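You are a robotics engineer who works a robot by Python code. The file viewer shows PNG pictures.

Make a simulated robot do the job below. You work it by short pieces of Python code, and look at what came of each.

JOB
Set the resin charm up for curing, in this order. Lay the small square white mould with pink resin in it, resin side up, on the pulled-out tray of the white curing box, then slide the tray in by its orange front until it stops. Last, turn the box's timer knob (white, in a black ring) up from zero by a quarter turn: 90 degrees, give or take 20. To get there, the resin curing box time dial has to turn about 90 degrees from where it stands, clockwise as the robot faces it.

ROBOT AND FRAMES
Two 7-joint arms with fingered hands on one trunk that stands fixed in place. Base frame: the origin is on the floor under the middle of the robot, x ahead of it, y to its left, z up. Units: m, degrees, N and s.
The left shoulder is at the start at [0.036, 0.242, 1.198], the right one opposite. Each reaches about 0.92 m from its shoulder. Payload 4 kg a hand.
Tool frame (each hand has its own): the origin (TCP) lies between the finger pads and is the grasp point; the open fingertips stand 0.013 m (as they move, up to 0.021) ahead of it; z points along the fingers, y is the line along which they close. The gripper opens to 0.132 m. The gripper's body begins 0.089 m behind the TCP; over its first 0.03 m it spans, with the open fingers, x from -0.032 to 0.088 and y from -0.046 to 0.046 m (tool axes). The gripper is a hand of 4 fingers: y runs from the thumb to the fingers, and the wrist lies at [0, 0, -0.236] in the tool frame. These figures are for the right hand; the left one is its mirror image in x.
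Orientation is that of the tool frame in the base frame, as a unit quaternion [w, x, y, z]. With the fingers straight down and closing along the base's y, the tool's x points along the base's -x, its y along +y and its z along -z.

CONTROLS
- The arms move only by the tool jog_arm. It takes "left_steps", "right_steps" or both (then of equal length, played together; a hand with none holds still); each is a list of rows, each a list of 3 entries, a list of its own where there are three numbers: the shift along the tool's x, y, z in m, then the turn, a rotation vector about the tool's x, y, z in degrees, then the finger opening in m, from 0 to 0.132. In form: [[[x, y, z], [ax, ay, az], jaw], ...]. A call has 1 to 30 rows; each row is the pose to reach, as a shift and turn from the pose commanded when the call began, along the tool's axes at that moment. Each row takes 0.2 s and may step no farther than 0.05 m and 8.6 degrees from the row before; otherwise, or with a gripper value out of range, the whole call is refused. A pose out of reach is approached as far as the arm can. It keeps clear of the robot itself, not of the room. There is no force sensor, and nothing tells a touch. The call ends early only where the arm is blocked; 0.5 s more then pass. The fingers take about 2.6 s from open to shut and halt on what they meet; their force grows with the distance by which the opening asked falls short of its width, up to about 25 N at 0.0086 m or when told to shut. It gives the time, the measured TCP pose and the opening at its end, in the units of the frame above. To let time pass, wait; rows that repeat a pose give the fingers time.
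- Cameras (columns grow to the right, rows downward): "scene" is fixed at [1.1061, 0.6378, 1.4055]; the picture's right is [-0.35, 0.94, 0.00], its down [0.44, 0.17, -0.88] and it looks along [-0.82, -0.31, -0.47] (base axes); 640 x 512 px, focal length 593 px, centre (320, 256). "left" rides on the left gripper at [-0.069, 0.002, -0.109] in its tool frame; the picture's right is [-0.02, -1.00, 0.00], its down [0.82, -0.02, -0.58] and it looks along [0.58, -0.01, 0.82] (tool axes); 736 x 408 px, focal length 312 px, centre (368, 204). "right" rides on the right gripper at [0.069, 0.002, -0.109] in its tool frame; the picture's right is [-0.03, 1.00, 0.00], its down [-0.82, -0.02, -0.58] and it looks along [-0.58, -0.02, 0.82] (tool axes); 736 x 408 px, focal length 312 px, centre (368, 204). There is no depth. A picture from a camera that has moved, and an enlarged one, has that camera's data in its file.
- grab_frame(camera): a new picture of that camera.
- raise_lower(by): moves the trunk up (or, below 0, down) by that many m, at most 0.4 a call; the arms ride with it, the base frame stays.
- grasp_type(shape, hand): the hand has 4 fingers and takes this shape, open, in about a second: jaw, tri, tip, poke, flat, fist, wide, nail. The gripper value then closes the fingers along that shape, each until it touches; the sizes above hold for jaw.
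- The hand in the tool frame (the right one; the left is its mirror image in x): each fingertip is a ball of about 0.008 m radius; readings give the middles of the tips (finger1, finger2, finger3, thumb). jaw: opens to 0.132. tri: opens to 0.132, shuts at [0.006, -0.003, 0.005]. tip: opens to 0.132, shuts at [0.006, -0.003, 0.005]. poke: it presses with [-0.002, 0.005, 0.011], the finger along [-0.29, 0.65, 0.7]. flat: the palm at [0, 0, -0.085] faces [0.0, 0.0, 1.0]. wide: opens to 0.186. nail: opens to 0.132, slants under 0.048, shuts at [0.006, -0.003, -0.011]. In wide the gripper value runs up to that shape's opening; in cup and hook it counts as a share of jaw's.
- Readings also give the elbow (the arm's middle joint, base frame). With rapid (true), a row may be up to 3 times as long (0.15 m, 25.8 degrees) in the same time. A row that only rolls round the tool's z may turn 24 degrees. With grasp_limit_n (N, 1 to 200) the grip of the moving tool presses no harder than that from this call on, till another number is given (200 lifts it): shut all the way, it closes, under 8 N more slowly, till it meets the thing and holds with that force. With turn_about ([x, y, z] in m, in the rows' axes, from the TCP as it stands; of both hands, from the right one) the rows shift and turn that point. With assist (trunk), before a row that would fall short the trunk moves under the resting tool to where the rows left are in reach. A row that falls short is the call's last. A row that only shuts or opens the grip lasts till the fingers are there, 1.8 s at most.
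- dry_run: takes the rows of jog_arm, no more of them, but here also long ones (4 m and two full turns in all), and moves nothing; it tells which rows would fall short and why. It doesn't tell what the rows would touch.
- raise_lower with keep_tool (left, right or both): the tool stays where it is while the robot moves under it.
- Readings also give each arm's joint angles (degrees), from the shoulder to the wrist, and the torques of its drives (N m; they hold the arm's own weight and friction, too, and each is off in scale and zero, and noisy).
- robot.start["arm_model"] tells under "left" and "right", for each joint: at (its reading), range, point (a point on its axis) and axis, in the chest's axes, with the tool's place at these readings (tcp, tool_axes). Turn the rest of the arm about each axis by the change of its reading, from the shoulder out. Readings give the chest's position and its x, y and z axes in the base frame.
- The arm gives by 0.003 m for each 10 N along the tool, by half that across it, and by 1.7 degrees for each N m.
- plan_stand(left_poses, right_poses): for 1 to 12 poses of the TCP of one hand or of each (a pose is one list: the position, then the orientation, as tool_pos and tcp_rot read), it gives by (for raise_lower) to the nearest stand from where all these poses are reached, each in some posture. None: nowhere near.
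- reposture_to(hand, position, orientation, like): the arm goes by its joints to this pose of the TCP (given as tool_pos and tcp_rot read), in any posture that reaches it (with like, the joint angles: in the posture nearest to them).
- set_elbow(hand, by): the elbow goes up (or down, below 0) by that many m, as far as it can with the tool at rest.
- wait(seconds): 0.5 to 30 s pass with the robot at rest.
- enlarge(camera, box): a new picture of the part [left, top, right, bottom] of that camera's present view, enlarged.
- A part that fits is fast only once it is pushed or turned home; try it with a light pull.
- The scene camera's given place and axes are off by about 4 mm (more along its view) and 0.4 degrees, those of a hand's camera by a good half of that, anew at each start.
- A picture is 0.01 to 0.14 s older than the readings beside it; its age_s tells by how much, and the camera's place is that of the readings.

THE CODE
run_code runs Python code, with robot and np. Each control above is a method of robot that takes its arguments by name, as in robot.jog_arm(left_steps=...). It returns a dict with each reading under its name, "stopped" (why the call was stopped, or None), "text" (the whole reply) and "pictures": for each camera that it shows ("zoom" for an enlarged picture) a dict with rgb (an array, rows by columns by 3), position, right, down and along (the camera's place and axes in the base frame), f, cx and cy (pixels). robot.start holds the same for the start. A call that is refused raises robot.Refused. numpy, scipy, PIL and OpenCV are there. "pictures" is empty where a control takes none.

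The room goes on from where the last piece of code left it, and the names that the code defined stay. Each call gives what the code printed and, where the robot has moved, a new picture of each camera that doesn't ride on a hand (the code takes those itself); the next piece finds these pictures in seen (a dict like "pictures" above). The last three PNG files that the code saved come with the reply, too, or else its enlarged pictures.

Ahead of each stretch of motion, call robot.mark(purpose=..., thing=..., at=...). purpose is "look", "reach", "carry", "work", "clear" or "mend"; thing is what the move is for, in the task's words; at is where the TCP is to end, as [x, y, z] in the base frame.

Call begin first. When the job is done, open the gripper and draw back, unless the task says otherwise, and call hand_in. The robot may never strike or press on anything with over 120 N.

Request:
begin()

```text
The code runs in /workdir/runs/start0.
clock: 0.0
left_tool_pos: [0.3548, 0.4927, 1.1615]
left_tcp_rot: [0.0, -0.001, 1.0, 0.0]
left_gripper_width: 0.1319
left_shape: jaw
left_fingertips: [[-0.0182, 0.0739, 0.0047], [0.0182, 0.0742, 0.0052], [0.0186, -0.0744, 0.0048], [-0.0186, -0.0738, 0.0051]]
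left_joint angles: [12.6, 109.2, 9.4, 107.6, -65.8, 101.4, -69.9]
left_joint torques: [9.48, 12.22, 7.42, -2.6, -0.12, -0.01, 0.16]
left_elbow: [0.0433, 0.5775, 1.3208]
right_tool_pos: [0.5141, 0.0728, 1.2319]
right_tcp_rot: [0.0, 0.0, 1.0, 0.0]
right_gripper_width: 0.1318
right_shape: jaw
right_fingertips: [[0.0182, 0.0737, 0.0049], [-0.018, 0.0745, 0.0049], [-0.0183, -0.075, 0.0054], [0.0184, -0.0739, 0.0046]]
right_joint angles: [113.6, -5.6, -70.8, 54.0, 97.3, -115.2, -25.3]
right_joint torques: [19.6, 3.43, 5.61, -0.32, -0.22, -0.07, -0.19]
right_elbow: [0.3588, -0.1805, 1.3275]
trunk travel left (down, up): [-0.425, 0.33]
chest position: [0.0153, 0.0003, 1.1969]
chest axes: [[0.9982, -0.0004, -0.0608], [0.0004, 1.0, -0.0001], [0.0608, 0.0001, 0.9982]]
at 0 s; pictures: scene
```

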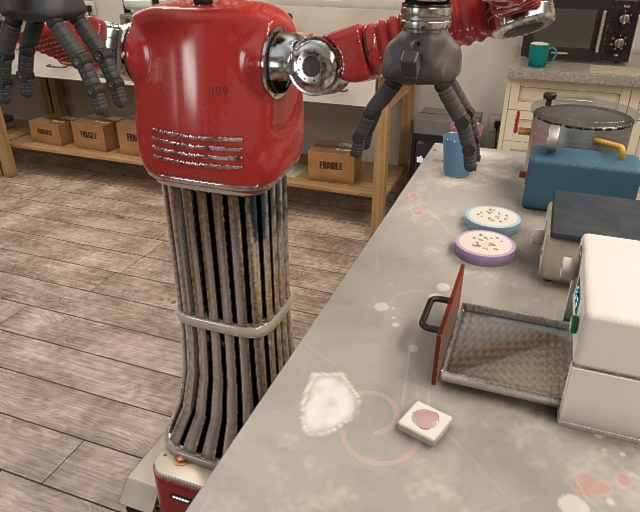

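```python
from PIL import Image
import json
print({k:(v if k not in ('pictures',) else list(v)) for k,v in robot.start.items()})
for c in ['left','right']:
    r=robot.grab_frame(camera=c)
    p=r['pictures'][c]
    Image.fromarray(p['rgb']).save(c+'.png')
    print(c,{k:v for k,v in p.items() if k!='rgb'})
r=robot.enlarge(camera='scene',box=[380,220,640,470])
Image.fromarray(r['pictures']['zoom']['rgb']).save('z.png')
print({k:v for k,v in r['pictures']['zoom'].items() if k!='rgb'})
```

```text
{'stopped': None, 'text': 'clock: 0.0\nleft_tool_pos: [0.3548, 0.4927, 1.1615]\nleft_tcp_rot: [0.0, -0.001, 1.0, 0.0]\nleft_gripper_width: 0.1319\nleft_shape: jaw\nleft_fingertips: [[-0.0182, 0.0739, 0.0047], [0.0182, 0.0742, 0.0052], [0.0186, -0.0744, 0.0048], [-0.0186, -0.0738, 0.0051]]\nleft_joint angles: [12.6, 109.2, 9.4, 107.6, -65.8, 101.4, -69.9]\nleft_joint torques: [9.48, 12.22, 7.42, -2.6, -0.12, -0.01, 0.16]\nleft_elbow: [0.0433, 0.5775, 1.3208]\nright_tool_pos: [0.5141, 0.0728, 1.2319]\nright_tcp_rot: [0.0, 0.0, 1.0, 0.0]\nright_gripper_width: 0.1318\nright_shape: jaw\nright_fingertips: [[0.0182, 0.0737, 0.0049], [-0.018, 0.0745, 0.0049], [-0.0183, -0.075, 0.0054], [0.0184, -0.0739, 0.0046]]\nright_joint angles: [113.6, -5.6, -70.8, 54.0, 97.3, -115.2, -25.3]\nright_joint torques: [19.6, 3.43, 5.61, -0.32, -0.22, -0.07, -0.19]\nright_elbow: [0.3588, -0.1805, 1.3275]\ntrunk travel left (down, up): [-0.425, 0.33]\nchest position: [0.0153, 0.0003, 1.1969]\nchest axes: [[0.9982, -0.0004, -0.0608], [0.0004, 1.0, -0.0001], [0.0608, 0.0001, 0.9982]]', 'clock': 0.0, 'left_tool_pos': [0.3548, 0.4927, 1.1615], 'left_tcp_rot': [0.0, -0.001, 1.0, 0.0], 'left_gripper_width': 0.1319, 'left_shape': 'jaw', 'left_fingertips': [[-0.0182, 0.0739, 0.0047], [0.0182, 0.0742, 0.0052], [0.0186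, -0.0744, 0.0048], [-0.0186, -0.0738, 0.0051]], 'left_joint angles': [12.6, 109.2, 9.4, 107.6, -65.8, 101.4, -69.9], 'left_joint torques': [9.48, 12.22, 7.42, -2.6, -0.12, -0.01, 0.16], 'left_elbow': [0.0433, 0.5775, 1.3208], 'right_tool_pos': [0.5141, 0.0728, 1.2319], 'right_tcp_rot': [0.0, 0.0, 1.0, 0.0], 'right_gripper_width': 0.1318, 'right_shape': 'jaw', 'right_fingertips': [[0.0182, 0.0737, 0.0049], [-0.018, 0.0745, 0.0049], [-0.0183, -0.075, 0.0054], [0.0184, -0.0739, 0.0046]], 'right_joint angles': [113.6, -5.6, -70.8, 54.0, 97.3, -115.2, -25.3], 'right_joint torques': [19.6, 3.43, 5.61, -0.32, -0.22, -0.07, -0.19], 'right_elbow': [0.3588, -0.1805, 1.3275], 'trunk travel left (down, up)': [-0.425, 0.33], 'chest position': [0.0153, 0.0003, 1.1969], 'chest axes': [[0.9982, -0.0004, -0.0608], [0.0004, 1.0, -0.0001], [0.0608, 0.0001, 0.9982]], 'pictures': ['scene', 'right', 'left'], 'arm_model': {'left': {'at': [12.64, 109.16, 9.38, 107.59, -65.78, 101.37, -69.94], 'range': [[-66.0, 170.0], [-23.0, 147.0], [-147.0, 147.0], [2.0, 144.0], [-164.0, 164.0], [-115.0, 115.0], [-172.0, 172.0]], 'point': [[0.019, 0.1703, 0.0015], [0.019, 0.2423, 0.0015], [0.0114, 0.3425, 0.0355], [0.0222, 0.5747, 0.126], [0.1235, 0.5668, 0.1653], [0.3248, 0.4921, 0.2214], [0.3282, 0.4921, 0.1665]], 'axis': [[0.0, -1.0, -0.0001], [0.9756, 0.0, 0.2195], [0.072, -0.9446, -0.3202], [0.3636, 0.3238, -0.8735], [-0.9071, 0.3365, -0.2528], [0.3426, 0.9393, 0.0211], [-0.0609, -0.0002, 0.9981]], 'slides': [False, False, False, False, False, False, False], 'tcp': [0.3392, 0.4921, -0.0145], 'tool_axes': [[-0.9981, 0.0003, -0.0609], [0.0003, 1.0, 0.0002], [0.0609, 0.0002, -0.9981]]}, 'right': {'at': [113.58, -5.59, -70.77, 54.04, 97.25, -115.2, -25.3], 'range': [[-66.0, 170.0], [-23.0, 147.0], [-147.0,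 147.0], [2.0, 144.0], [-164.0, 164.0], [-115.0, 115.0], [-172.0, 172.0]], 'point': [[0.019, -0.1705, 0.0015], [0.019, -0.2425, 0.0014], [0.1158, -0.2322, 0.0437], [0.3348, -0.1791, 0.1506], [0.3991, -0.1082, 0.2026], [0.4791, 0.0733, 0.3022], [0.4825, 0.0733, 0.2473]], 'axis': [[0.0, -1.0, -0.0001], [0.4007, 0.0001, -0.9162], [0.9119, 0.0974, 0.3988], [-0.3489, -0.3279, 0.8779], [0.3605, 0.8178, 0.4487], [0.9022, -0.4278, 0.055], [0.0609, 0.0001, -0.9981]], 'slides': [False, False, False, False, False, False, False], 'tcp': [0.4935, 0.0733, 0.0663], 'tool_axes': [[-0.9981, 0.0004, -0.0609], [0.0004, 1.0, 0.0002], [0.0609, 0.0001, -0.9981]]}}}
left {'position': array([0.4247, 0.495 , 1.2689]), 'right': array([ 2.470e-02, -9.997e-01,  6.000e-04]), 'down': array([-0.8158, -0.0198,  0.5779]), 'along': array([-0.5778, -0.0148, -0.816 ]), 'f': 311.9, 'cx': 368.0, 'cy': 204.0, 'age_s': 0.041}
right {'position': array([0.4457, 0.0744, 1.3424]), 'right': array([ 2.580e-02,  9.997e-01, -3.000e-04]), 'down': array([ 0.8165, -0.0208,  0.577 ]), 'along': array([ 0.5768, -0.0151, -0.8168]), 'f': 311.9, 'cx': 368.0, 'cy': 204.0, 'age_s': 0.026}
{'position': array([1.1061, 0.6378, 1.4055]), 'right': array([-0.3537,  0.9354,  0.    ]), 'down': array([ 0.4433,  0.1676, -0.8806]), 'along': array([-0.8237, -0.3114, -0.4739]), 'f': 1214.6, 'cx': -15.4, 'cy': 73.7, 'age_s': 0.12}
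at 0 s; pictures: left.png, right.png, z.png
```

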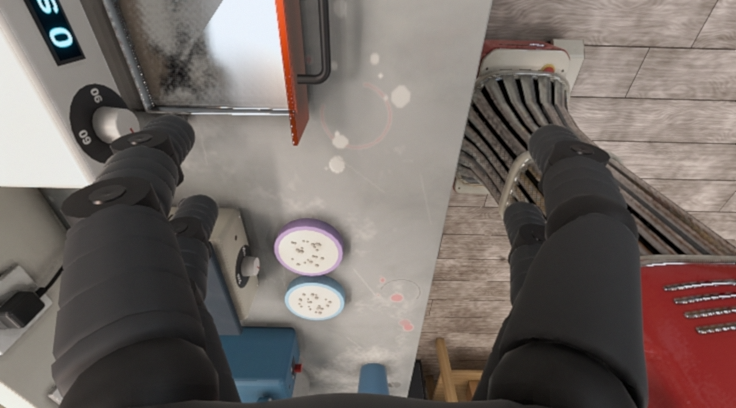

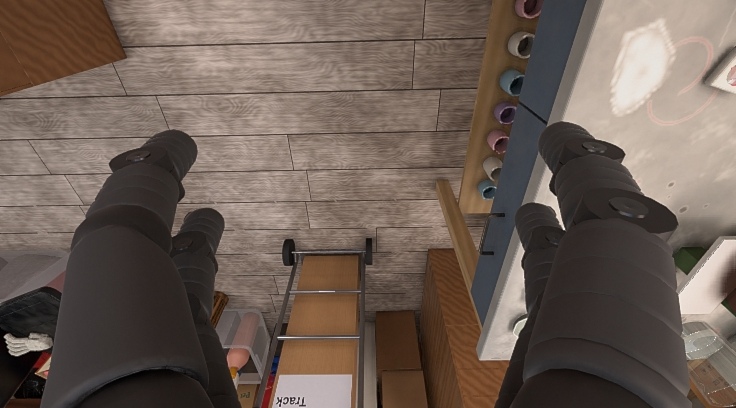

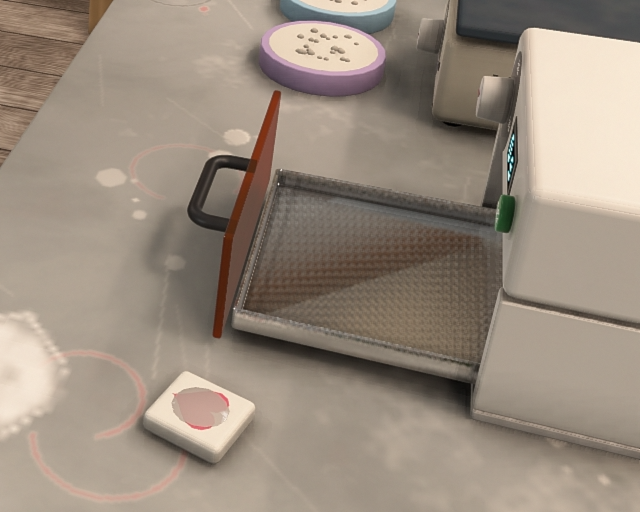

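```python
P0={}
for c in ['left','right','scene']:
    P0[c]=robot.grab_frame(camera=c)['pictures'][c]
def zoom(c,box,name):
    r=robot.enlarge(camera=c,box=box)
    p=r['pictures']['zoom']
    Image.fromarray(p['rgb']).save(name+'.png')
    print(name,p['rgb'].shape,{k:v for k,v in p.items() if k!='rgb'})
    return p
zl=zoom('left',[0,0,360,200],'zl')
zr=zoom('right',[616,20,736,140],'zr')
zs=zoom('scene',[385,385,465,455],'zs')
```

```text
zl (408, 736, 3) {'position': array([0.4247, 0.495 , 1.2689]), 'right': array([ 2.470e-02, -9.997e-01,  6.000e-04]), 'down': array([-0.8158, -0.0198,  0.5779]), 'along': array([-0.5778, -0.0148, -0.816 ]), 'f': 636.3, 'cx': 750.7, 'cy': 416.2, 'age_s': 0.041}
zr (408, 736, 3) {'position': array([0.4457, 0.0744, 1.3424]), 'right': array([ 2.580e-02,  9.997e-01, -3.000e-04]), 'down': array([ 0.8165, -0.0208,  0.577 ]), 'along': array([ 0.5768, -0.0151, -0.8168]), 'f': 1060.6, 'cx': -515.2, 'cy': 625.6, 'age_s': 0.026}
zs (512, 640, 3) {'position': array([1.1061, 0.6378, 1.4055]), 'right': array([-0.3537,  0.9354,  0.    ]), 'down': array([ 0.4433,  0.1676, -0.8806]), 'along': array([-0.8237, -0.3114, -0.4739]), 'f': 4337.7, 'cx': -448.0, 'cy': -943.5, 'age_s': 0.12}
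at 0 s; pictures: zl.png, zr.png, zs.png
```

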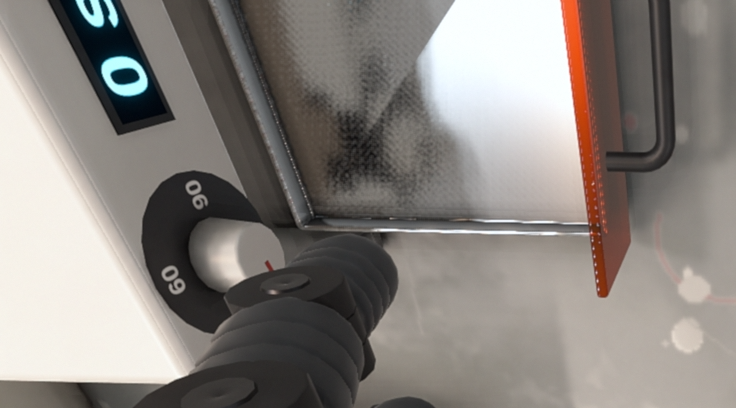

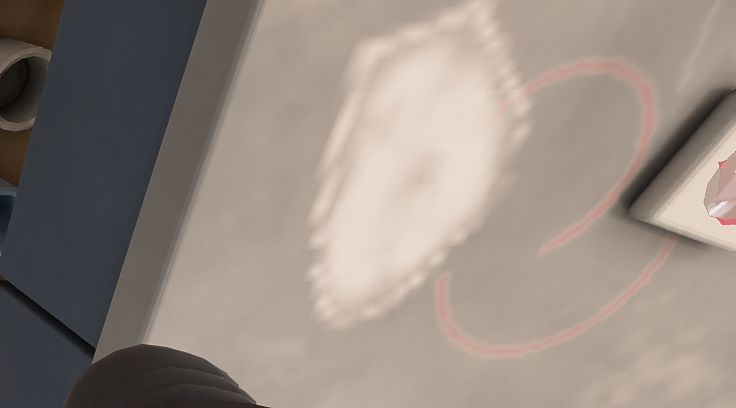

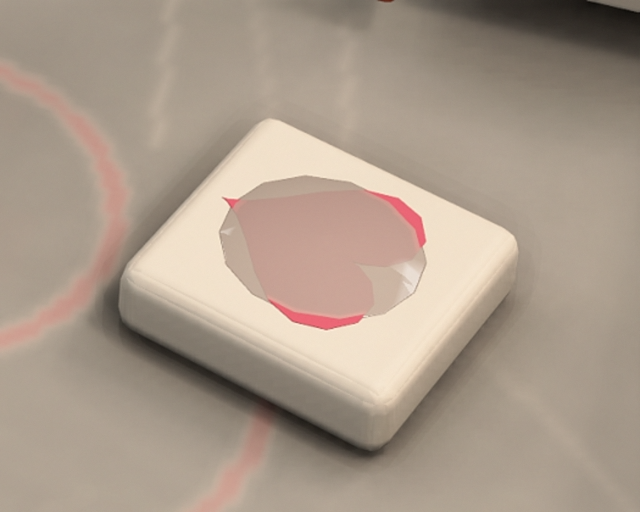

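```python
z1=zoom('scene',[320,380,448,482],'z1')
z2=zoom('scene',[365,255,505,367],'z2')
z3=zoom('left',[270,0,450,190],'z3')
```

```text
z1 (512, 640, 3) {'position': array([1.1061, 0.6378, 1.4055]), 'right': array([-0.3537,  0.9354,  0.    ]), 'down': array([ 0.4433,  0.1676, -0.8806]), 'along': array([-0.8237, -0.3114, -0.4739]), 'f': 2965.2, 'cx': 0.0, 'cy': -619.0, 'age_s': 0.12}
z2 (512, 640, 3) {'position': array([1.1061, 0.6378, 1.4055]), 'right': array([-0.3537,  0.9354,  0.    ]), 'down': array([ 0.4433,  0.1676, -0.8806]), 'along': array([-0.8237, -0.3114, -0.4739]), 'f': 2711.1, 'cx': -205.7, 'cy': 4.6, 'age_s': 0.12}
z3 (408, 736, 3) {'position': array([0.4247, 0.495 , 1.2689]), 'right': array([ 2.470e-02, -9.997e-01,  6.000e-04]), 'down': array([-0.8158, -0.0198,  0.5779]), 'along': array([-0.5778, -0.0148, -0.816 ]), 'f': 669.8, 'cx': 385.2, 'cy': 438.1, 'age_s': 0.041}
at 0 s; pictures: z1.png, z2.png, z3.png
```

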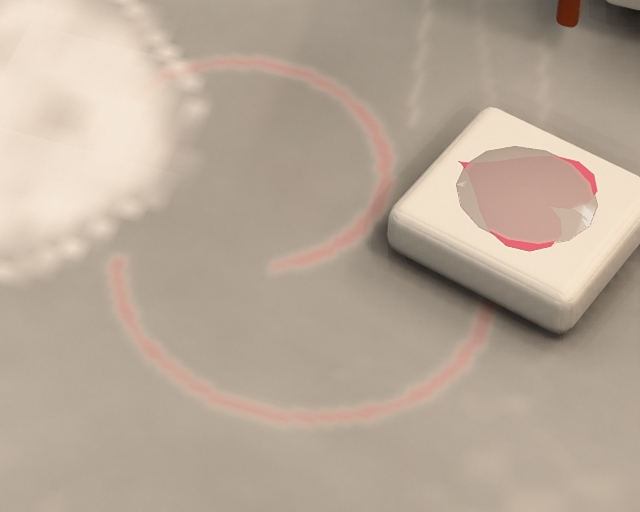

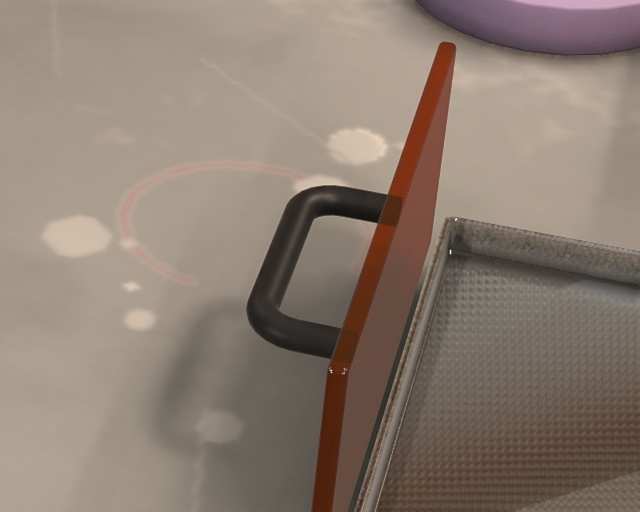

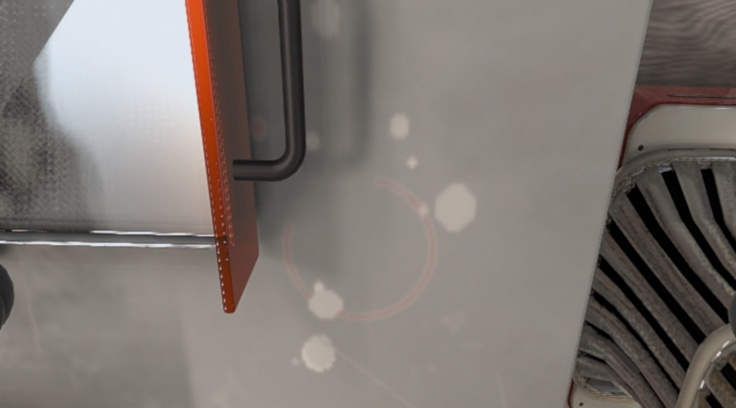

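```python
z4=zoom('scene',[530,225,640,345],'z4')
z5=zoom('left',[50,70,190,180],'z5')
z6=zoom('scene',[500,320,640,450],'z6')
```

```text
z4 (512, 640, 3) {'position': array([1.1061, 0.6378, 1.4055]), 'right': array([-0.3537,  0.9354,  0.    ]), 'down': array([ 0.4433,  0.1676, -0.8806]), 'along': array([-0.8237, -0.3114, -0.4739]), 'f': 2530.3, 'cx': -725.3, 'cy': 132.3, 'age_s': 0.12}
z5 (408, 736, 3) {'position': array([0.4247, 0.495 , 1.2689]), 'right': array([ 2.470e-02, -9.997e-01,  6.000e-04]), 'down': array([-0.8158, -0.0198,  0.5779]), 'along': array([-0.5778, -0.0148, -0.816 ]), 'f': 1157.0, 'cx': 1287.9, 'cy': 497.0, 'age_s': 0.041}
z6 (512, 640, 3) {'position': array([1.1061, 0.6378, 1.4055]), 'right': array([-0.3537,  0.9354,  0.    ]), 'down': array([ 0.4433,  0.1676, -0.8806]), 'along': array([-0.8237, -0.3114, -0.4739]), 'f': 2335.7, 'cx': -620.3, 'cy': -252.1, 'age_s': 0.12}
at 0 s; pictures: z4.png, z5.png, z6.png
```

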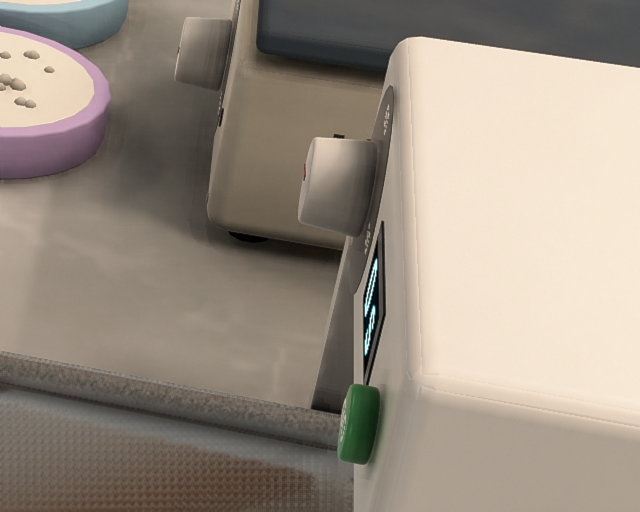

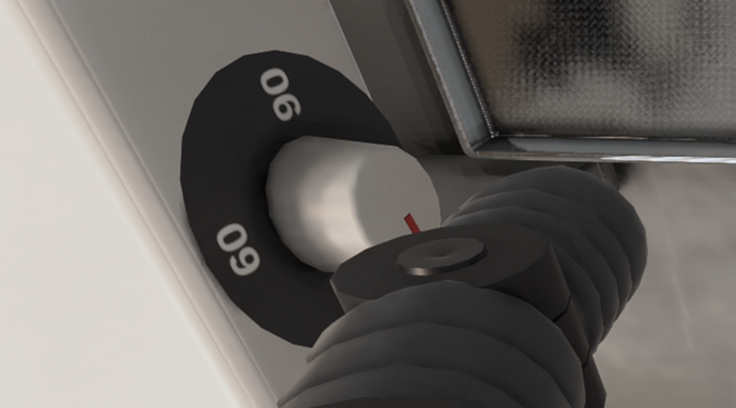

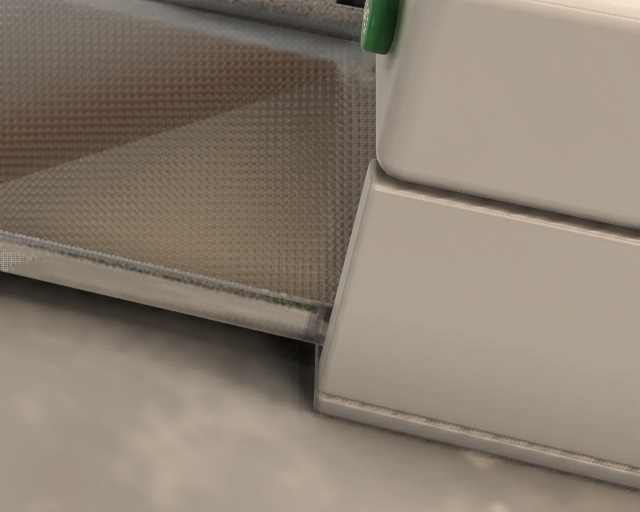

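```python
def ray(p,u,v):
    d=np.array(p['along'])+np.array(p['right'])*(u-p['cx'])/p['f']+np.array(p['down'])*(v-p['cy'])/p['f']
    return np.array(p['position']),d/np.linalg.norm(d)
def tri(*obs):
    A=np.zeros((3,3));b=np.zeros(3);R=[]
    for p,u,v in obs:
        o,d=ray(p,u,v);M=np.eye(3)-np.outer(d,d);A+=M;b+=M@o;R.append((o,M))
    x=np.linalg.solve(A,b)
    return x.round(4),[round(float(np.linalg.norm(M@(x-o))),4) for o,M in R]
def onz(p,u,v,z):
    o,d=ray(p,u,v);return (o+d*(z-o[2])/d[2]).round(4)
def onplane(p,u,v,p0,n):
    o,d=ray(p,u,v);return (o+d*(np.dot(np.array(p0)-o,n))/np.dot(d,n)).round(4)
def proj(p,X):
    d=np.array(X)-p['position'];z=d@p['along']
    return np.array([p['cx']+p['f']*(d@p['right'])/z,p['cy']+p['f']*(d@p['down'])/z]).round(1)
print('spot big',tri((z2,77,236),(z3,456,207)))
print('spot star',tri((z2,132,286),(z3,413,162)))
print('spot s',tri((z2,140,319),(z3,400,126)))
print('spot far',tri((z2,357,146),(z3,318,353)))
print('spot shadow',tri((z2,219,426),(z3,326,18)))
print('ring end1',tri((z1,270,269),(zr,541,253)))
print('ring end2',tri((z1,117,259),(zr,443,274)))
print('orange top far corner',tri((z2,447,44),(z3,229,311)))
print('handle far root',tri((z2,388,209),(z3,234,170)))
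print('handle far bend',tri((z2,310,200),(z3,292,167)))
print('tray far corner rim',tri((z2,452,219),(z3,218,244)))
print('knob face center',tri((z4,306,183),(z5,397,195)))
print('knob red',tri((z4,305,172),(z5,411,222)))
print('mould corner',tri((z1,393,212),(zr,634,211)))
```

```text
spot big (array([0.3114, 0.4481, 0.8754]), [0.0029, 0.0029])
spot star (array([0.3357, 0.4743, 0.8759]), [0.0028, 0.0028])
spot s (array([0.354, 0.482, 0.876]), [0.003, 0.003])
spot far (array([0.2162, 0.5305, 0.8775]), [0.0033, 0.0033])
spot shadow (array([0.4027, 0.5205, 0.8761]), [0.0032, 0.0032])
ring end1 (array([0.5897, 0.5152, 0.883 ]), [0.0039, 0.0039])
ring end2 (array([0.5982, 0.4795, 0.8814]), [0.0039, 0.0039])
orange top far corner (array([0.2851, 0.5647, 0.9643]), [0.0034, 0.0034])
handle far root (array([0.344 , 0.5602, 0.9331]), [0.0051, 0.0051])
handle far bend (array([0.3449, 0.534 , 0.9306]), [0.0038, 0.0038])
tray far corner rim (array([0.299 , 0.5776, 0.9068]), [0.006, 0.006])
knob face center (array([0.3214, 0.6993, 1.0052]), [0.0024, 0.0024])
knob red (array([0.3148, 0.6987, 1.0056]), [0.0022, 0.0022])
mould corner (array([0.5704, 0.5385, 0.8905]), [0.0021, 0.0021])
at 0 s; pictures: none, as the robot has not moved
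```

```python
for zt in (0.888,0.892):
    C=np.array([onz(zs,u,v,zt) for u,v in [(270,114),(524,243),(380,410),(116,272)]])
    print(C,C.mean(0))
    for i in range(4):
        e=C[(i+1)%4]-C[i];print(np.linalg.norm(e).round(4),np.degrees(np.arctan2(e[1],e[0])).round(1))
print('bottom near',onz(zs,378,454,0.878),onz(zs,117,320,0.878))
S=P0['scene']
zz=robot.enlarge(camera='scene',box=[380,220,640,470])['pictures']['zoom']
print('orange top near',onz(z2,339,370,0.9643),'far',onz(z2,447,44,0.9643))
print('orange bottom near',[onz(zz,217,335,z) for z in (0.885,0.89,0.895)])
print('tray rim corners',[onz(zz,u,v,0.905) for u,v in [(281,171),(233,312),(474,367),(497,210)]])
print('box bottom corner',onz(z6,316,410,0.878),onz(z6,640,487,0.878))
print('handle',onz(z2,310,200,0.931),onz(z2,262,315,0.931))
L=P0['left']
print('left: orange top',onz(z3,229,311,0.9643),onz(z3,195,0,0.9643))
print('left: tray rim',onz(z3,218,244,0.905),onz(zl,302,227,0.905),onz(zl,210,0,0.905))
print('table edge',onz(L,492,0,0.877),onz(L,412,380,0.877))
```

```text
[[0.5243 0.5508 0.888 ]
 [0.5401 0.5973 0.888 ]
 [0.5857 0.5821 0.888 ]
 [0.5708 0.5352 0.888 ]] [0.555225 0.56635  0.888   ]
0.0491 71.2
0.0481 -18.4
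0.0492 -107.6
0.049 161.5
[[0.5288 0.5515 0.892 ]
 [0.5445 0.5976 0.892 ]
 [0.5897 0.5826 0.892 ]
 [0.5749 0.536  0.892 ]] [0.559475 0.566925 0.892   ]
0.0487 71.2
0.0476 -18.4
0.0489 -107.6
0.0486 161.4
bottom near [0.5851 0.5826 0.878 ] [0.5712 0.5362 0.878 ]
orange top near [0.4844 0.5627 0.9643] far [0.288  0.5619 0.9643]
orange bottom near [array([0.4815, 0.5622, 0.885 ]), array([0.4875, 0.5629, 0.89  ]), array([0.4935, 0.5636, 0.895 ])]
tray rim corners [array([0.3022, 0.5737, 0.905 ]), array([0.4799, 0.5703, 0.905 ]), array([0.4798, 0.7151, 0.905 ]), array([0.2993, 0.727 , 0.905 ])]
box bottom corner [0.4938 0.7188 0.878 ] [0.4933 0.8105 0.878 ]
handle [0.3476 0.5306 0.931 ] [0.4176 0.5298 0.931 ]
left: orange top [0.2836 0.5681 0.9643] [0.4116 0.5669 0.9643]
left: tray rim [0.2961 0.584  0.905 ] [0.2948 0.7513 0.905 ] [0.4048 0.7532 0.905 ]
table edge [0.4134 0.3639 0.877 ] [-0.4031  0.3614  0.877 ]
at 0 s; pictures: 017_zoom.png
```

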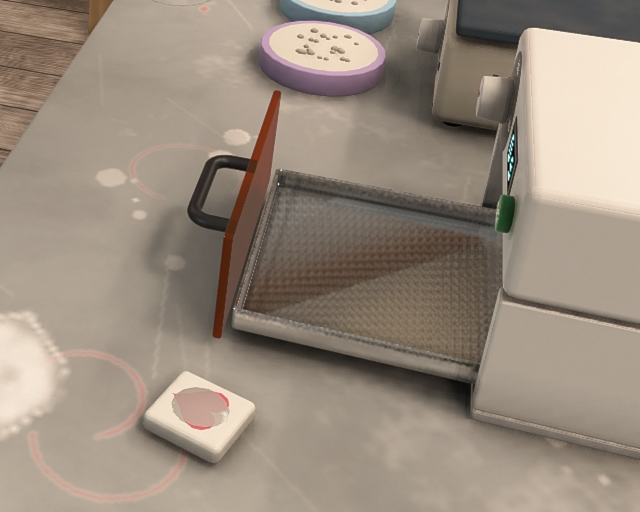

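```python
from scipy.spatial.transform import Rotation as Rot, Slerp
from scipy.interpolate import CubicSpline, PchipInterpolator
def q2R(q): return Rot.from_quat([q[1],q[2],q[3],q[0]])
def R2q(R):
    q=R.as_quat();return [float(q[3]),float(q[0]),float(q[1]),float(q[2])]
RD=q2R([0,0,1,0])
def Rz(a): return Rot.from_euler('z',a,degrees=True)
def Rx(a): return Rot.from_euler('x',a,degrees=True)
def Ry(a): return Rot.from_euler('y',a,degrees=True)
cmd={'p':np.array(robot.start['left_tool_pos']),'R':q2R(robot.start['left_tcp_rot']),'j':0.132}
def rel(poses):
    rows=[]
    for p,R,j in poses:
        rows.append([cmd['R'].inv().apply(np.array(p)-cmd['p']).tolist(),np.degrees((cmd['R'].inv()*R).as_rotvec()).tolist(),float(j)])
    return rows
def dry(poses):
    r=robot.dry_run(left_steps=rel(poses));print(r['text']);return r
Rg=Rz(-18.6)*RD
def Rk(tilt,roll,yaw=0): # z along +y tilted down by tilt; roll 0: camera on +x side
    return Rz(yaw)*Rx(90-tilt)*RD*Rz(roll)
seq=[([0.556,0.567,0.98],Rg,0.075),([0.556,0.567,0.892],Rg,0.075),([0.556,0.567,1.0],Rg,0.05),([0.39,0.645,1.0],RD,0.05),([0.39,0.645,0.905],RD,0.05),([0.39,0.64,1.0],RD,0.05),
 ([0.39,0.52,1.0],Rk(45,0),0.0),([0.39,0.55,0.95],Rk(45,0),0.0),([0.39,0.70,0.95],Rk(45,0),0.0),([0.32,0.65,1.02],Rk(15,-45),0.05),([0.32,0.70,1.005],Rk(15,-45),0.05),([0.32,0.70,1.005],Rk(15,45),0.05)]
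r=dry(seq)
print({k:v for k,v in r.items() if k!='text'})
```

```text
every row is in reach
left fingertips at the last pose, as now bent (base frame): [[0.385, 0.715, 1.043], [0.36, 0.721, 1.067], [0.255, 0.694, 0.966], [0.28, 0.688, 0.942]]
{'stopped': None, 'every row is in reach': '', 'left fingertips at the last pose, as now bent (base frame)': [[0.385, 0.715, 1.043], [0.36, 0.721, 1.067], [0.255, 0.694, 0.966], [0.28, 0.688, 0.942]], 'pictures': {}}
at 0 s; pictures: scene
```

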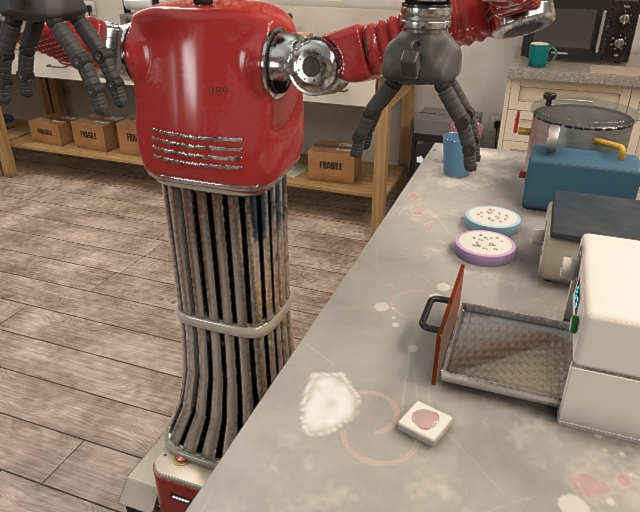

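```python
def path(way,n,ease=True,jaw_span=None):
    """way: list of (p,R,j) after the present commanded pose; smooth spline, n rows"""
    W=[(cmd['p'],cmd['R'],cmd['j'])]+[(np.array(p,float),R,j) for p,R,j in way]
    d=[0]
    for a,b in zip(W[:-1],W[1:]):
        d.append(d[-1]+max(np.linalg.norm(b[0]-a[0]),np.degrees((a[1].inv()*b[1]).magnitude())*0.05/8.6,1e-4))
    d=np.array(d)/d[-1]
    fp=PchipInterpolator(d,np.array([w[0] for w in W]))
    rv=np.array([(W[0][1].inv()*w[1]).as_rotvec() for w in W])
    fr=PchipInterpolator(d,rv)
    fj=PchipInterpolator(d,np.array([w[2] for w in W]))
    out=[]
    for i in range(1,n+1):
        t=i/n
        s=0.75*(0.5-0.5*np.cos(np.pi*t))+0.25*t if ease else t
        out.append((fp(s),W[0][1]*Rot.from_rotvec(fr(s)),float(np.clip(fj(s),0,0.132))))
    return out
def steps(poses):
    a=[(cmd['p'],cmd['R'],cmd['j'])]+list(poses)
    return max(np.linalg.norm(np.array(y[0])-x[0]) for x,y in zip(a[:-1],a[1:])),max(np.degrees((x[1].inv()*y[1]).magnitude()) for x,y in zip(a[:-1],a[1:]))
def show(r):
    for k in ['stopped','clock','left_tool_pos','left_tcp_rot','left_gripper_width','left_fingertips','left_joint angles','left_joint torques','left_elbow','chest position']:
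        print(k,r.get(k))
def go(poses,**kw):
    global last
    r=robot.jog_arm(left_steps=rel(poses),**kw)
    cmd['p']=np.array(poses[-1][0],float);cmd['R']=poses[-1][1];cmd['j']=poses[-1][2]
    last=r;show(r)
    print('pos err',(np.array(r['left_tool_pos'])-cmd['p']).round(4),'rot err',np.degrees((q2R(r['left_tcp_rot'])*cmd['R'].inv()).as_rotvec()).round(2))
    return r
def snap(name,c='left'):
    p=robot.grab_frame(camera=c)['pictures'][c];Image.fromarray(p['rgb']).save(name+'.png');return p
ps=path([([0.50,0.548,1.085],Rz(-13)*RD,0.09),([0.556,0.567,0.975],Rg,0.074)],10)
print(steps(ps))
robot.mark(purpose='reach',thing='small square white mould with pink resin',at=[0.556,0.567,0.892])
r=go(ps)
print(r['text'])
A=snap('A')
```

```text
(np.float64(0.0397213321497496), np.float64(2.9345535481313494))
stopped None
clock 3.2
left_tool_pos [0.5555, 0.5662, 0.977]
left_tcp_rot [0.001, 0.164, 0.986, 0.0]
left_gripper_width 0.0735
left_fingertips [[-0.0179, 0.0454, 0.0045], [0.0179, 0.0448, 0.0051], [0.018, -0.0448, 0.0052], [-0.0183, -0.0449, 0.0044]]
left_joint angles [-53.3, 128.1, 28.6, 63.3, -55.2, 71.3, -114.3]
left_joint torques [23.54, 6.88, 5.9, -3.39, -0.15, 0.04, 0.17]
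left_elbow [0.2421, 0.5111, 1.3008]
chest position [0.0155, 0.0003, 1.1969]
pos err [-0.0005 -0.0008  0.002 ] rot err [-0.02 -0.11 -0.29]
clock: 3.2
left_tool_pos: [0.5555, 0.5662, 0.977]
left_tcp_rot: [0.001, 0.164, 0.986, 0.0]
left_gripper_width: 0.0735
left_shape: jaw
left_fingertips: [[-0.0179, 0.0454, 0.0045], [0.0179, 0.0448, 0.0051], [0.018, -0.0448, 0.0052], [-0.0183, -0.0449, 0.0044]]
left_joint angles: [-53.3, 128.1, 28.6, 63.3, -55.2, 71.3, -114.3]
left_joint torques: [23.54, 6.88, 5.9, -3.39, -0.15, 0.04, 0.17]
left_elbow: [0.2421, 0.5111, 1.3008]
right_tool_pos: [0.5142, 0.0725, 1.2316]
right_tcp_rot: [-0.001, 0.001, 1.0, 0.0]
right_gripper_width: 0.1318
right_shape: jaw
right_fingertips: [[0.0182, 0.0737, 0.0049], [-0.018, 0.0745, 0.0049], [-0.0183, -0.075, 0.0054], [0.0184, -0.0739, 0.0046]]
right_joint angles: [113.5, -5.5, -70.8, 54.2, 97.3, -115.2, -25.2]
right_joint torques: [19.47, 3.87, 5.84, -0.25, -0.21, -0.09, -0.2]
right_elbow: [0.3617, -0.1783, 1.3291]
left joints allow a turn about the tool's z of: [60.0, -300.0]
trunk travel left (down, up): [-0.425, 0.33]
chest position: [0.0155, 0.0003, 1.1969]
chest axes: [[0.9981, -0.0003, -0.0609], [0.0003, 1.0, -0.0001], [0.0609, 0.0001, 0.9981]]
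at 3 s; pictures: scene, A.png
```

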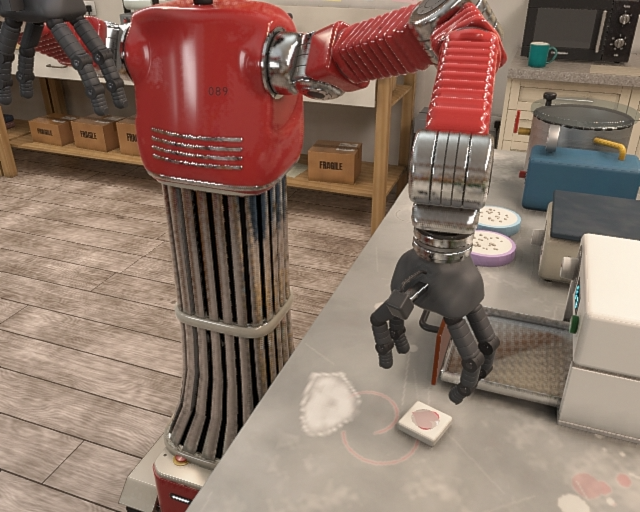

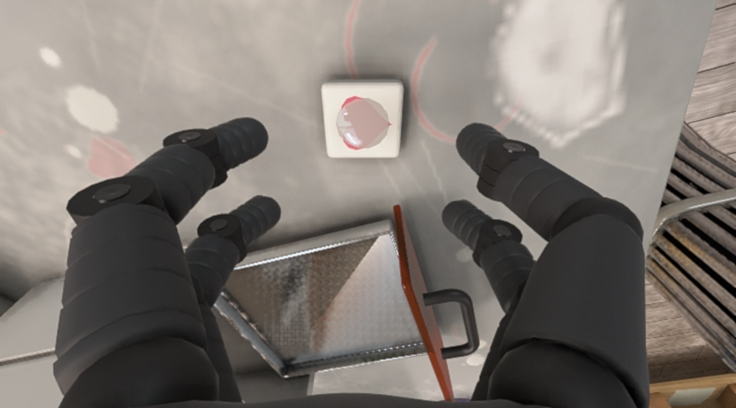

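```python
a1=zoom('left',[290,50,470,170],'a1')
a2=zoom('left',[190,190,520,400],'a2')
a3=zoom('scene',[355,290,515,450],'a3')
```

```text
a1 (408, 736, 3) {'position': array([0.6216, 0.5469, 1.0848]), 'right': array([-0.2985, -0.9544,  0.0011]), 'down': array([-0.7808,  0.2448,  0.5748]), 'along': array([-0.5489,  0.1707, -0.8183]), 'f': 1060.6, 'cx': 327.2, 'cy': 523.6, 'age_s': 0.032}
a2 (408, 736, 3) {'position': array([0.6216, 0.5469, 1.0848]), 'right': array([-0.2985, -0.9544,  0.0011]), 'down': array([-0.7808,  0.2448,  0.5748]), 'along': array([-0.5489,  0.1707, -0.8183]), 'f': 606.0, 'cx': 393.3, 'cy': 27.2, 'age_s': 0.032}
a3 (512, 640, 3) {'position': array([1.1061, 0.6378, 1.4055]), 'right': array([-0.3537,  0.9354,  0.    ]), 'down': array([ 0.4433,  0.1676, -0.8806]), 'along': array([-0.8237, -0.3114, -0.4739]), 'f': 1897.8, 'cx': -48.0, 'cy': -108.8, 'age_s': 0.078}
at 3 s; pictures: a1.png, a2.png, a3.png
```

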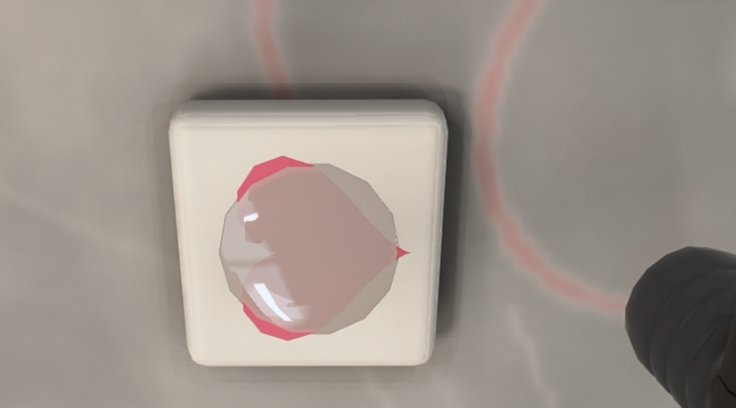

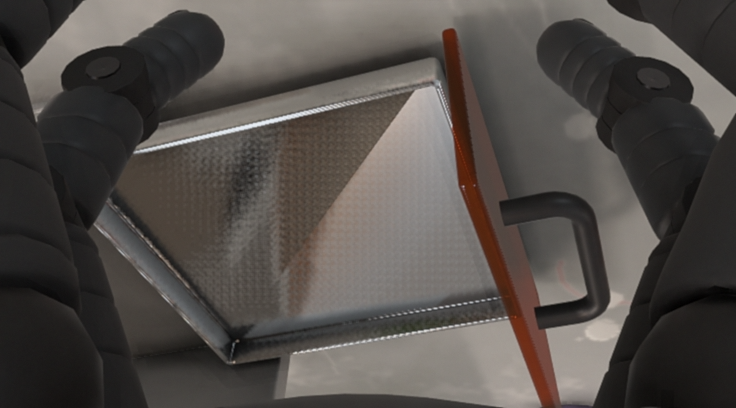

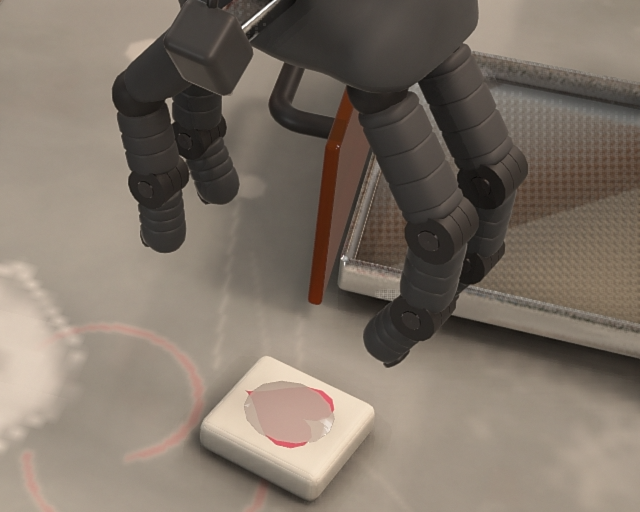

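```python
def tool(r):
    return np.array(r['left_tool_pos']),q2R(r['left_tcp_rot'])
tp,tR=tool(last)
tips=[tp+tR.apply(t) for t in last['left_fingertips']]
for t in tips: print(t.round(4),'hand',proj(A,t),'a1',proj(a1,t),'a2',proj(a2,t),'scene',proj(a3,t))
for nm,o in [('kn1',((a3,429,240),(A,110,192))),('kn2',((a3,411,320),(A,192,137)))]:
    x,e=tri(*o);print(nm,x,e,tR.inv().apply(x-tp).round(4))
print('heart tip',tri((a1,410,253),(zs,222,197)))
print('handle far root',tri((a2,537,317),(z3,234,170)),tri((a2,537,317),(z2,388,209)))
print('handle far bend',tri((a2,596,305),(z3,292,167)))
print('spot',tri((a2,603,331),(z3,326,304)))
print('spot shadow',tri((a2,581,126),(z3,326,18)),tri((a2,581,126),(z2,219,426)))
print('tray far inner rim corner',tri((a2,229,364),(zl,301,229)),'floor',tri((a2,238,340),(zl,314,216)))
print('orange near top',tri((a2,468,185),(z2,339,370)))
print('orange near bottom',tri((a2,450,31),(a3,315,301)))
print('ring end2',tri((A,435,39),(zr,443,274)),tri((A,435,39),(z1,117,259)))
```

```text
[0.5871 0.6034 0.9726] hand [254.7 142.4] a1 [-57.9 314. ] a2 [173.2 -92.6] scene [398.4 320.2]
[0.5531 0.6144 0.9719] hand [270.9 215.3] a1 [ -3.1 561.9] a2 [204.6  49.1] scene [445.2 268.2]
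[0.524  0.5296 0.9717] hand [467.1 219.3] a1 [664.3 575.6] a2 [585.9  56.9] scene [228.5 170.5]
[0.5583 0.5178 0.9726] hand [487.4 147.1] a1 [733.3 330.2] a2 [625.4 -83.3] scene [175.  214.6]
kn1 [0.6042 0.6116 1.0246] [0.0027, 0.0027] [-0.0315  0.0587 -0.0475]
kn2 [0.6019 0.6104 0.9892] [0.003, 0.003] [-0.0296  0.0568 -0.0121]
heart tip (array([0.547 , 0.5508, 0.889 ]), [0.0031, 0.0031])
handle far root (array([0.3422, 0.5648, 0.9321]), [0.0006, 0.0006]) (array([0.3924, 0.5608, 0.9602]), [0.0008, 0.0008])
handle far bend (array([0.3442, 0.5372, 0.9321]), [0.0003, 0.0003])
spot (array([0.2591, 0.5299, 0.9   ]), [0.0042, 0.0042])
spot shadow (array([0.4021, 0.5231, 0.8781]), [0.0004, 0.0004]) (array([0.4033, 0.5201, 0.8773]), [0.0029, 0.0029])
tray far inner rim corner (array([0.2929, 0.7533, 0.903 ]), [0.0003, 0.0003]) floor (array([0.2969, 0.7493, 0.8918]), [0.0015, 0.0015])
orange near top (array([0.4946, 0.565 , 0.9743]), [0.0024, 0.0024])
orange near bottom (array([0.482 , 0.5647, 0.8867]), [0.0028, 0.0028])
ring end2 (array([0.5927, 0.5089, 0.86  ]), [0.0122, 0.0122]) (array([0.5867, 0.4943, 0.8674]), [0.0211, 0.0211])
at 3 s; pictures: none, as the robot has not moved
```

```python
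b1=zoom('left',[170,100,400,250],'b1')
b2=zoom('left',[380,100,610,250],'b2')
b3=zoom('scene',[368,320,488,416],'b3')
```

```text
b1 (408, 736, 3) {'position': array([0.6216, 0.5469, 1.0848]), 'right': array([-0.2985, -0.9544,  0.0011]), 'down': array([-0.7808,  0.2448,  0.5748]), 'along': array([-0.5489,  0.1707, -0.8183]), 'f': 848.4, 'cx': 593.8, 'cy': 282.9, 'age_s': 0.032}
b2 (408, 736, 3) {'position': array([0.6216, 0.5469, 1.0848]), 'right': array([-0.2985, -0.9544,  0.0011]), 'down': array([-0.7808,  0.2448,  0.5748]), 'along': array([-0.5489,  0.1707, -0.8183]), 'f': 848.4, 'cx': 22.6, 'cy': 282.9, 'age_s': 0.032}
b3 (512, 640, 3) {'position': array([1.1061, 0.6378, 1.4055]), 'right': array([-0.3537,  0.9354,  0.    ]), 'down': array([ 0.4433,  0.1676, -0.8806]), 'along': array([-0.8237, -0.3114, -0.4739]), 'f': 3162.9, 'cx': -256.0, 'cy': -341.3, 'age_s': 0.078}
at 3 s; pictures: b1.png, b2.png, b3.png
```

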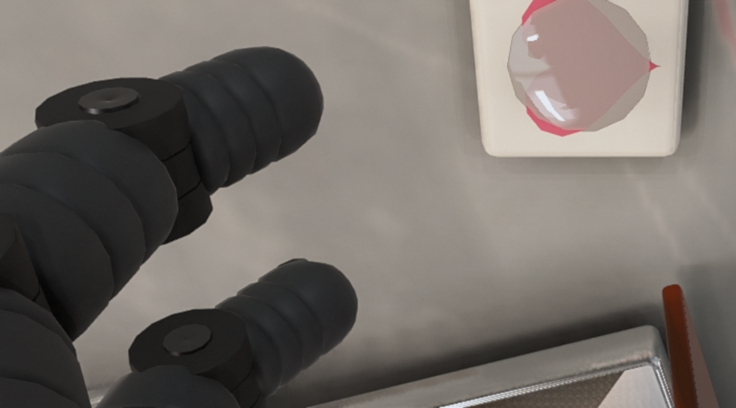

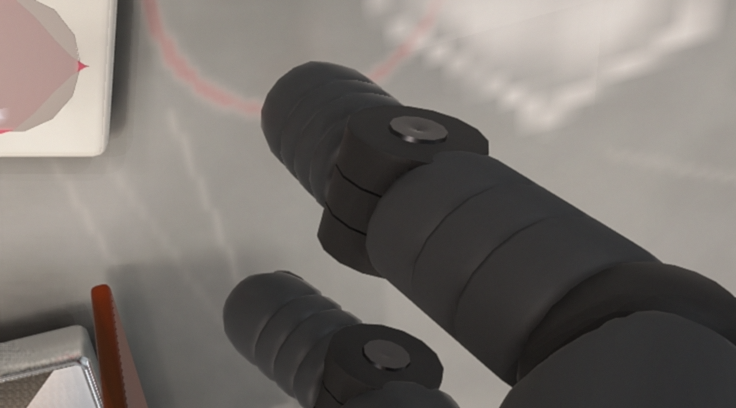

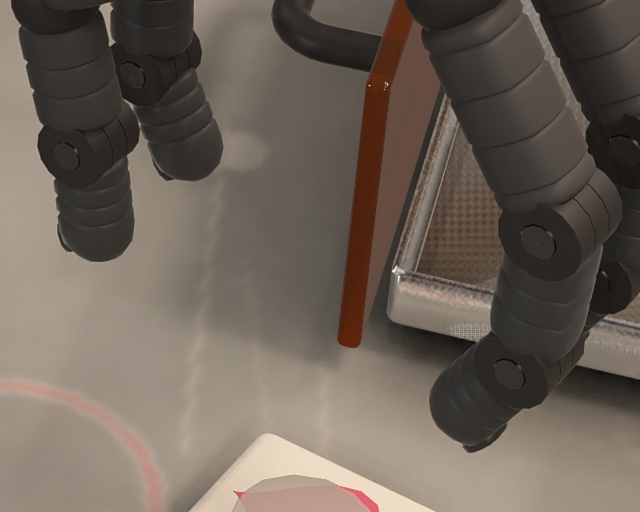

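```python
from scipy.optimize import least_squares
# obs: (name,camkind,view id,picture,u,v,sigma px)
OBS=[]
def ob(name,kind,view,p,u,v,s=2.0): OBS.append((name,kind,view,p,u,v,s))
KNOWN={}
for i,t in enumerate(tips): KNOWN['tipA%d'%i]=(t,'A')
ob('tipA0','L','A',b1,269,101,4);ob('tipA1','L','A',b1,313,305,4);ob('tipA2','L','A',b2,268,316,4);ob('tipA3','L','A',b2,316,116,4)
ob('tipA0','S','S',b3,467,406,4);ob('tipA2','S','S',b3,186,144,4);ob('tipA3','S','S',b3,97,225,4)
for n,s,l in [('t_big',(77,236),(456,207)),('t_star',(132,286),(413,162)),('t_s',(140,319),(400,126)),('t_far',(357,146),(318,353)),('t_sh',(219,426),(326,18))]:
    ob(n,'S','S',z2,*s);ob(n,'L','L0',z3,*l,1.5)
ob('t_sh','L','A',a2,581,126,2.5)
ob('t_r1','S','S',z1,270,269,4);ob('t_r1','R','R0',zr,541,253,3);ob('t_r1','L','A',A,436,38,1.5)
ob('t_r2','S','S',z1,117,259,4);ob('t_r2','R','R0',zr,443,274,3)
ob('heart','L','A',a1,410,253,1.5);ob('heart','S','S',zs,222,197,2)
ob('hbend','L','A',a2,596,305,3);ob('hbend','L','L0',z3,292,167,3);ob('hbend','S','S',z2,310,200,5)
ob('hbend2','L','A',a2,583,207,3);ob('hbend2','S','S',z2,265,318,5)
ob('otf','S','S',z2,447,44,3);ob('otf','L','L0',z3,229,311,2)
ob('otn','S','S',b3,378,85,3);ob('otn','L','A',a2,468,185,2)
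ob('obn','S','S',b3,349,345,3);ob('obn','L','A',b1,672,288,2)
ob('rimfar','L','A',a2,229,364,2);ob('rimfar','L','L0',zl,301,229,2)
ob('rimnear','S','S',b3,398,270,3);ob('rimnear','L','A',a2,437,84,3)
ob('knob','S','S',z4,306,183,4);ob('knob','L','L0',z5,397,195,3)
ob('red','S','S',z4,305,172,4);ob('red','L','L0',z5,411,222,4)
ob('kn1','S','S',b3,538,242,3);ob('kn1','L','A',A,110,192,1.5)
ob('kn2','S','S',b3,509,374,3);ob('kn2','L','A',b1,108,99,3)
ob('kn3','S','S',b3,67,156,3);ob('kn3','L','A',b2,419,128,3)
ob('kn4','S','S',b3,132,76,3);ob('kn4','L','A',b2,386,353,3)
def corr(p,kind,view=None,X=None):
    X=X or SOL
    M=np.array([p['right'],p['down'],p['along']]).T
    c=X['cam'][kind]
    pos=np.array(p['position'])+M@c[:3];M2=M@Rot.from_rotvec(c[3:]).as_matrix()
    if view in X['view']:
        w=X['view'][view];pos=pos+w[:3];M2=Rot.from_rotvec(w[3:]).as_matrix()@M2
    q=dict(p);q.update(position=pos,right=M2[:,0],down=M2[:,1],along=M2[:,2]);return q
def solve(verbose=True):
    global SOL
    names=sorted({o[0] for o in OBS if o[0] not in KNOWN});views=sorted({o[2] for o in OBS if o[2]!='S'})
    x0=[np.zeros(18),np.zeros(6*len(views)),[0.878]]
    for n in names: x0.append(tri(*[(o[3],o[4],o[5]) for o in OBS if o[0]==n])[0])
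    x0=np.concatenate(x0)
    def unpack(x):
        X={'cam':{k:x[6*i:6*i+6] for i,k in enumerate('SLR')},'view':{v:x[18+6*i:24+6*i] for i,v in enumerate(views)}}
        k=18+6*len(views);X['zt']=x[k];X['pt']={n:x[k+1+3*i:k+4+3*i] for i,n in enumerate(names)};return X
    def pj(p,P):
        d=P-p['position'];z=d@p['along'];return np.array([p['cx']+p['f']*(d@p['right'])/z,p['cy']+p['f']*(d@p['down'])/z])
    def res(x,rep=False):
        X=unpack(x);r=[]
        for n,k,v,p,u,w,s in OBS:
            if n in KNOWN:
                P=KNOWN[n][0];vw=X['view'].get(KNOWN[n][1])
                if vw is not None:
                    c0=[o[3] for o in OBS if o[2]==KNOWN[n][1]][0]['position']
                    P=c0+vw[:3]+Rot.from_rotvec(vw[3:]).apply(P-c0)
            else: P=X['pt'][n]
            e=(pj(corr(p,k,v,X),P)-[u,w])/s;r+=list(e)
            if rep and np.abs(e).max()>1.5: print('  big',n,v,e.round(1))
        for n in names:
            if n.startswith('t_'): r.append((X['pt'][n][2]-X['zt'])/0.0002)
        r+=list(X['cam']['S']/np.array([.004,.004,.006]+[np.radians(.4)]*3))
        for k in 'LR': r+=list(X['cam'][k]/np.array([.0025,.0025,.003]+[np.radians(.25)]*3))
        for v in views: r+=list(X['view'][v]/np.array([.0005]*3+[np.radians(.12)]*3))
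        return np.array(r)
    s=least_squares(res,x0,x_scale=0.001,loss='soft_l1');SOL=unpack(s.x);res(s.x,True)
    cov=np.linalg.pinv(s.jac.T@s.jac);k=18+6*len(views)
    print('cost',s.cost,'table z',SOL['zt'].round(4),'+-',np.sqrt(cov[k,k]).round(4))
    for kk in 'SLR': print(kk,(SOL['cam'][kk][:3]*1000).round(1),np.degrees(SOL['cam'][kk][3:]).round(2))
    for v in views: print(v,(SOL['view'][v][:3]*1000).round(1),np.degrees(SOL['view'][v][3:]).round(2))
    if verbose:
        for n in names: print(n,SOL['pt'][n].round(4))
solve()
zt=SOL['zt'];zm=SOL['pt']['heart'][2]
C=np.array([onz(corr(a1,'L','A'),u,v,zm-0.001) for u,v in [(167,116),(450,118),(434,366),(189,366)]]);print(C,C.mean(0))
for i in range(4):
    e=C[(i+1)%4]-C[i];print(np.linalg.norm(e).round(4),np.degrees(np.arctan2(e[1],e[0])).round(1))
C2=np.array([onz(corr(zs,'S'),u,v,zm-0.001) for u,v in [(270,114),(524,243),(380,410),(116,272)]]);print(C2,C2.mean(0))
for k in ['kn1','kn2','kn3','kn4']: print(k,tR.inv().apply(SOL['pt'][k]-tp).round(4))
```

```text
cost 7.747114651056257 table z 0.8824 +- 0.0016
S [ 4.9 -5.3  3.2] [-0.   -0.03  0.05]
L [ 3.4  1.6 -2. ] [-0.12 -0.03 -0.04]
R [-0.8 -1.3  0.5] [ 0.08 -0.09 -0.14]
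A [ 0.1 -0.  -0. ] [ 0.01  0.03 -0.03]
L0 [0. 0. 0.] [ 0.01 -0.    0.01]
R0 [-0. -0. -0.] [-0.03  0.02  0.01]
hbend [0.3437 0.5339 0.9357]
hbend2 [0.3922 0.5298 0.9194]
heart [0.546  0.5507 0.8959]
kn1 [0.6007 0.6127 1.0265]
kn2 [0.5992 0.6109 0.9923]
kn3 [0.5655 0.5118 0.9947]
kn4 [0.5275 0.5166 0.9911]
knob [0.3192 0.6994 1.008 ]
obn [0.478  0.5647 0.8886]
otf [0.2836 0.5645 0.9684]
otn [0.4794 0.5648 0.9683]
red [0.3125 0.6988 1.0083]
rimfar [0.2923 0.7498 0.907 ]
rimnear [0.4683 0.5734 0.9073]
t_big [0.3112 0.4486 0.8824]
t_far [0.2151 0.5303 0.8824]
t_r1 [0.584  0.514  0.8824]
t_r2 [0.5932 0.4786 0.8823]
t_s [0.3531 0.4822 0.8824]
t_sh [0.4014 0.5203 0.8823]
t_star [0.3349 0.4746 0.8824]
[[0.5823 0.5849 0.8949]
 [0.5672 0.5378 0.8949]
 [0.5213 0.5522 0.8949]
 [0.5361 0.5992 0.8949]] [0.551725 0.568525 0.8949  ]
0.0495 -107.8
0.0481 162.6
0.0493 72.5
0.0484 -17.2
[[0.5221 0.5537 0.8949]
 [0.5379 0.5998 0.8949]
 [0.583  0.5847 0.8949]
 [0.5682 0.5382 0.8949]] [0.5528 0.5691 0.8949]
kn1 [-0.0278  0.0586 -0.0494]
kn2 [-0.0269  0.0564 -0.0152]
kn3 [-0.0271 -0.0482 -0.0177]
kn4 [ 0.0104 -0.056  -0.0142]
at 3 s; pictures: none, as the robot has not moved
```

```python
Rg=Rz(-17.4)*RD
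ps=path([([0.5527,0.5692,0.94],Rg,0.070),([0.5525,0.5694,0.904],Rg,0.066)],5)
print(steps(ps))
r=go(ps)
B=snap('B')
c1=zoom('left',[220,60,520,260],'c1')
c2=zoom('scene',[370,360,480,456],'c2')
```

```text
(np.float64(0.020014919817739146), np.float64(0.6441677135753665))
stopped None
clock 4.7
left_tool_pos [0.5512, 0.5701, 0.905]
left_tcp_rot [0.0, 0.153, 0.988, -0.001]
left_gripper_width 0.0659
left_fingertips [[-0.0181, 0.041, 0.0054], [0.0181, 0.041, 0.0047], [0.0181, -0.0413, 0.0047], [-0.0186, -0.0402, 0.0046]]
left_joint angles [-61.2, 128.0, 28.5, 63.0, -54.3, 63.6, -113.8]
left_joint torques [24.78, 5.11, 5.48, -3.12, -0.14, -0.19, 0.14]
left_elbow [0.2532, 0.5128, 1.2723]
chest position [0.0156, 0.0003, 1.1969]
pos err [-0.0013  0.0007  0.001 ] rot err [-0.11  0.02 -0.21]
c1 (408, 736, 3) {'position': array([0.6178, 0.5497, 1.0126]), 'right': array([-0.2785, -0.9605,  0.0018]), 'down': array([-0.7832,  0.2281,  0.5785]), 'along': array([-0.5561,  0.1597, -0.8157]), 'f': 636.3, 'cx': 363.9, 'cy': 293.8, 'age_s': 0.041}
c2 (512, 640, 3) {'position': array([1.1061, 0.6378, 1.4055]), 'right': array([-0.3537,  0.9354,  0.    ]), 'down': array([ 0.4433,  0.1676, -0.8806]), 'along': array([-0.8237, -0.3114, -0.4739]), 'f': 3162.9, 'cx': -240.0, 'cy': -554.7, 'age_s': 0.12}
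at 5 s; pictures: scene, B.png, c1.png, c2.png
```

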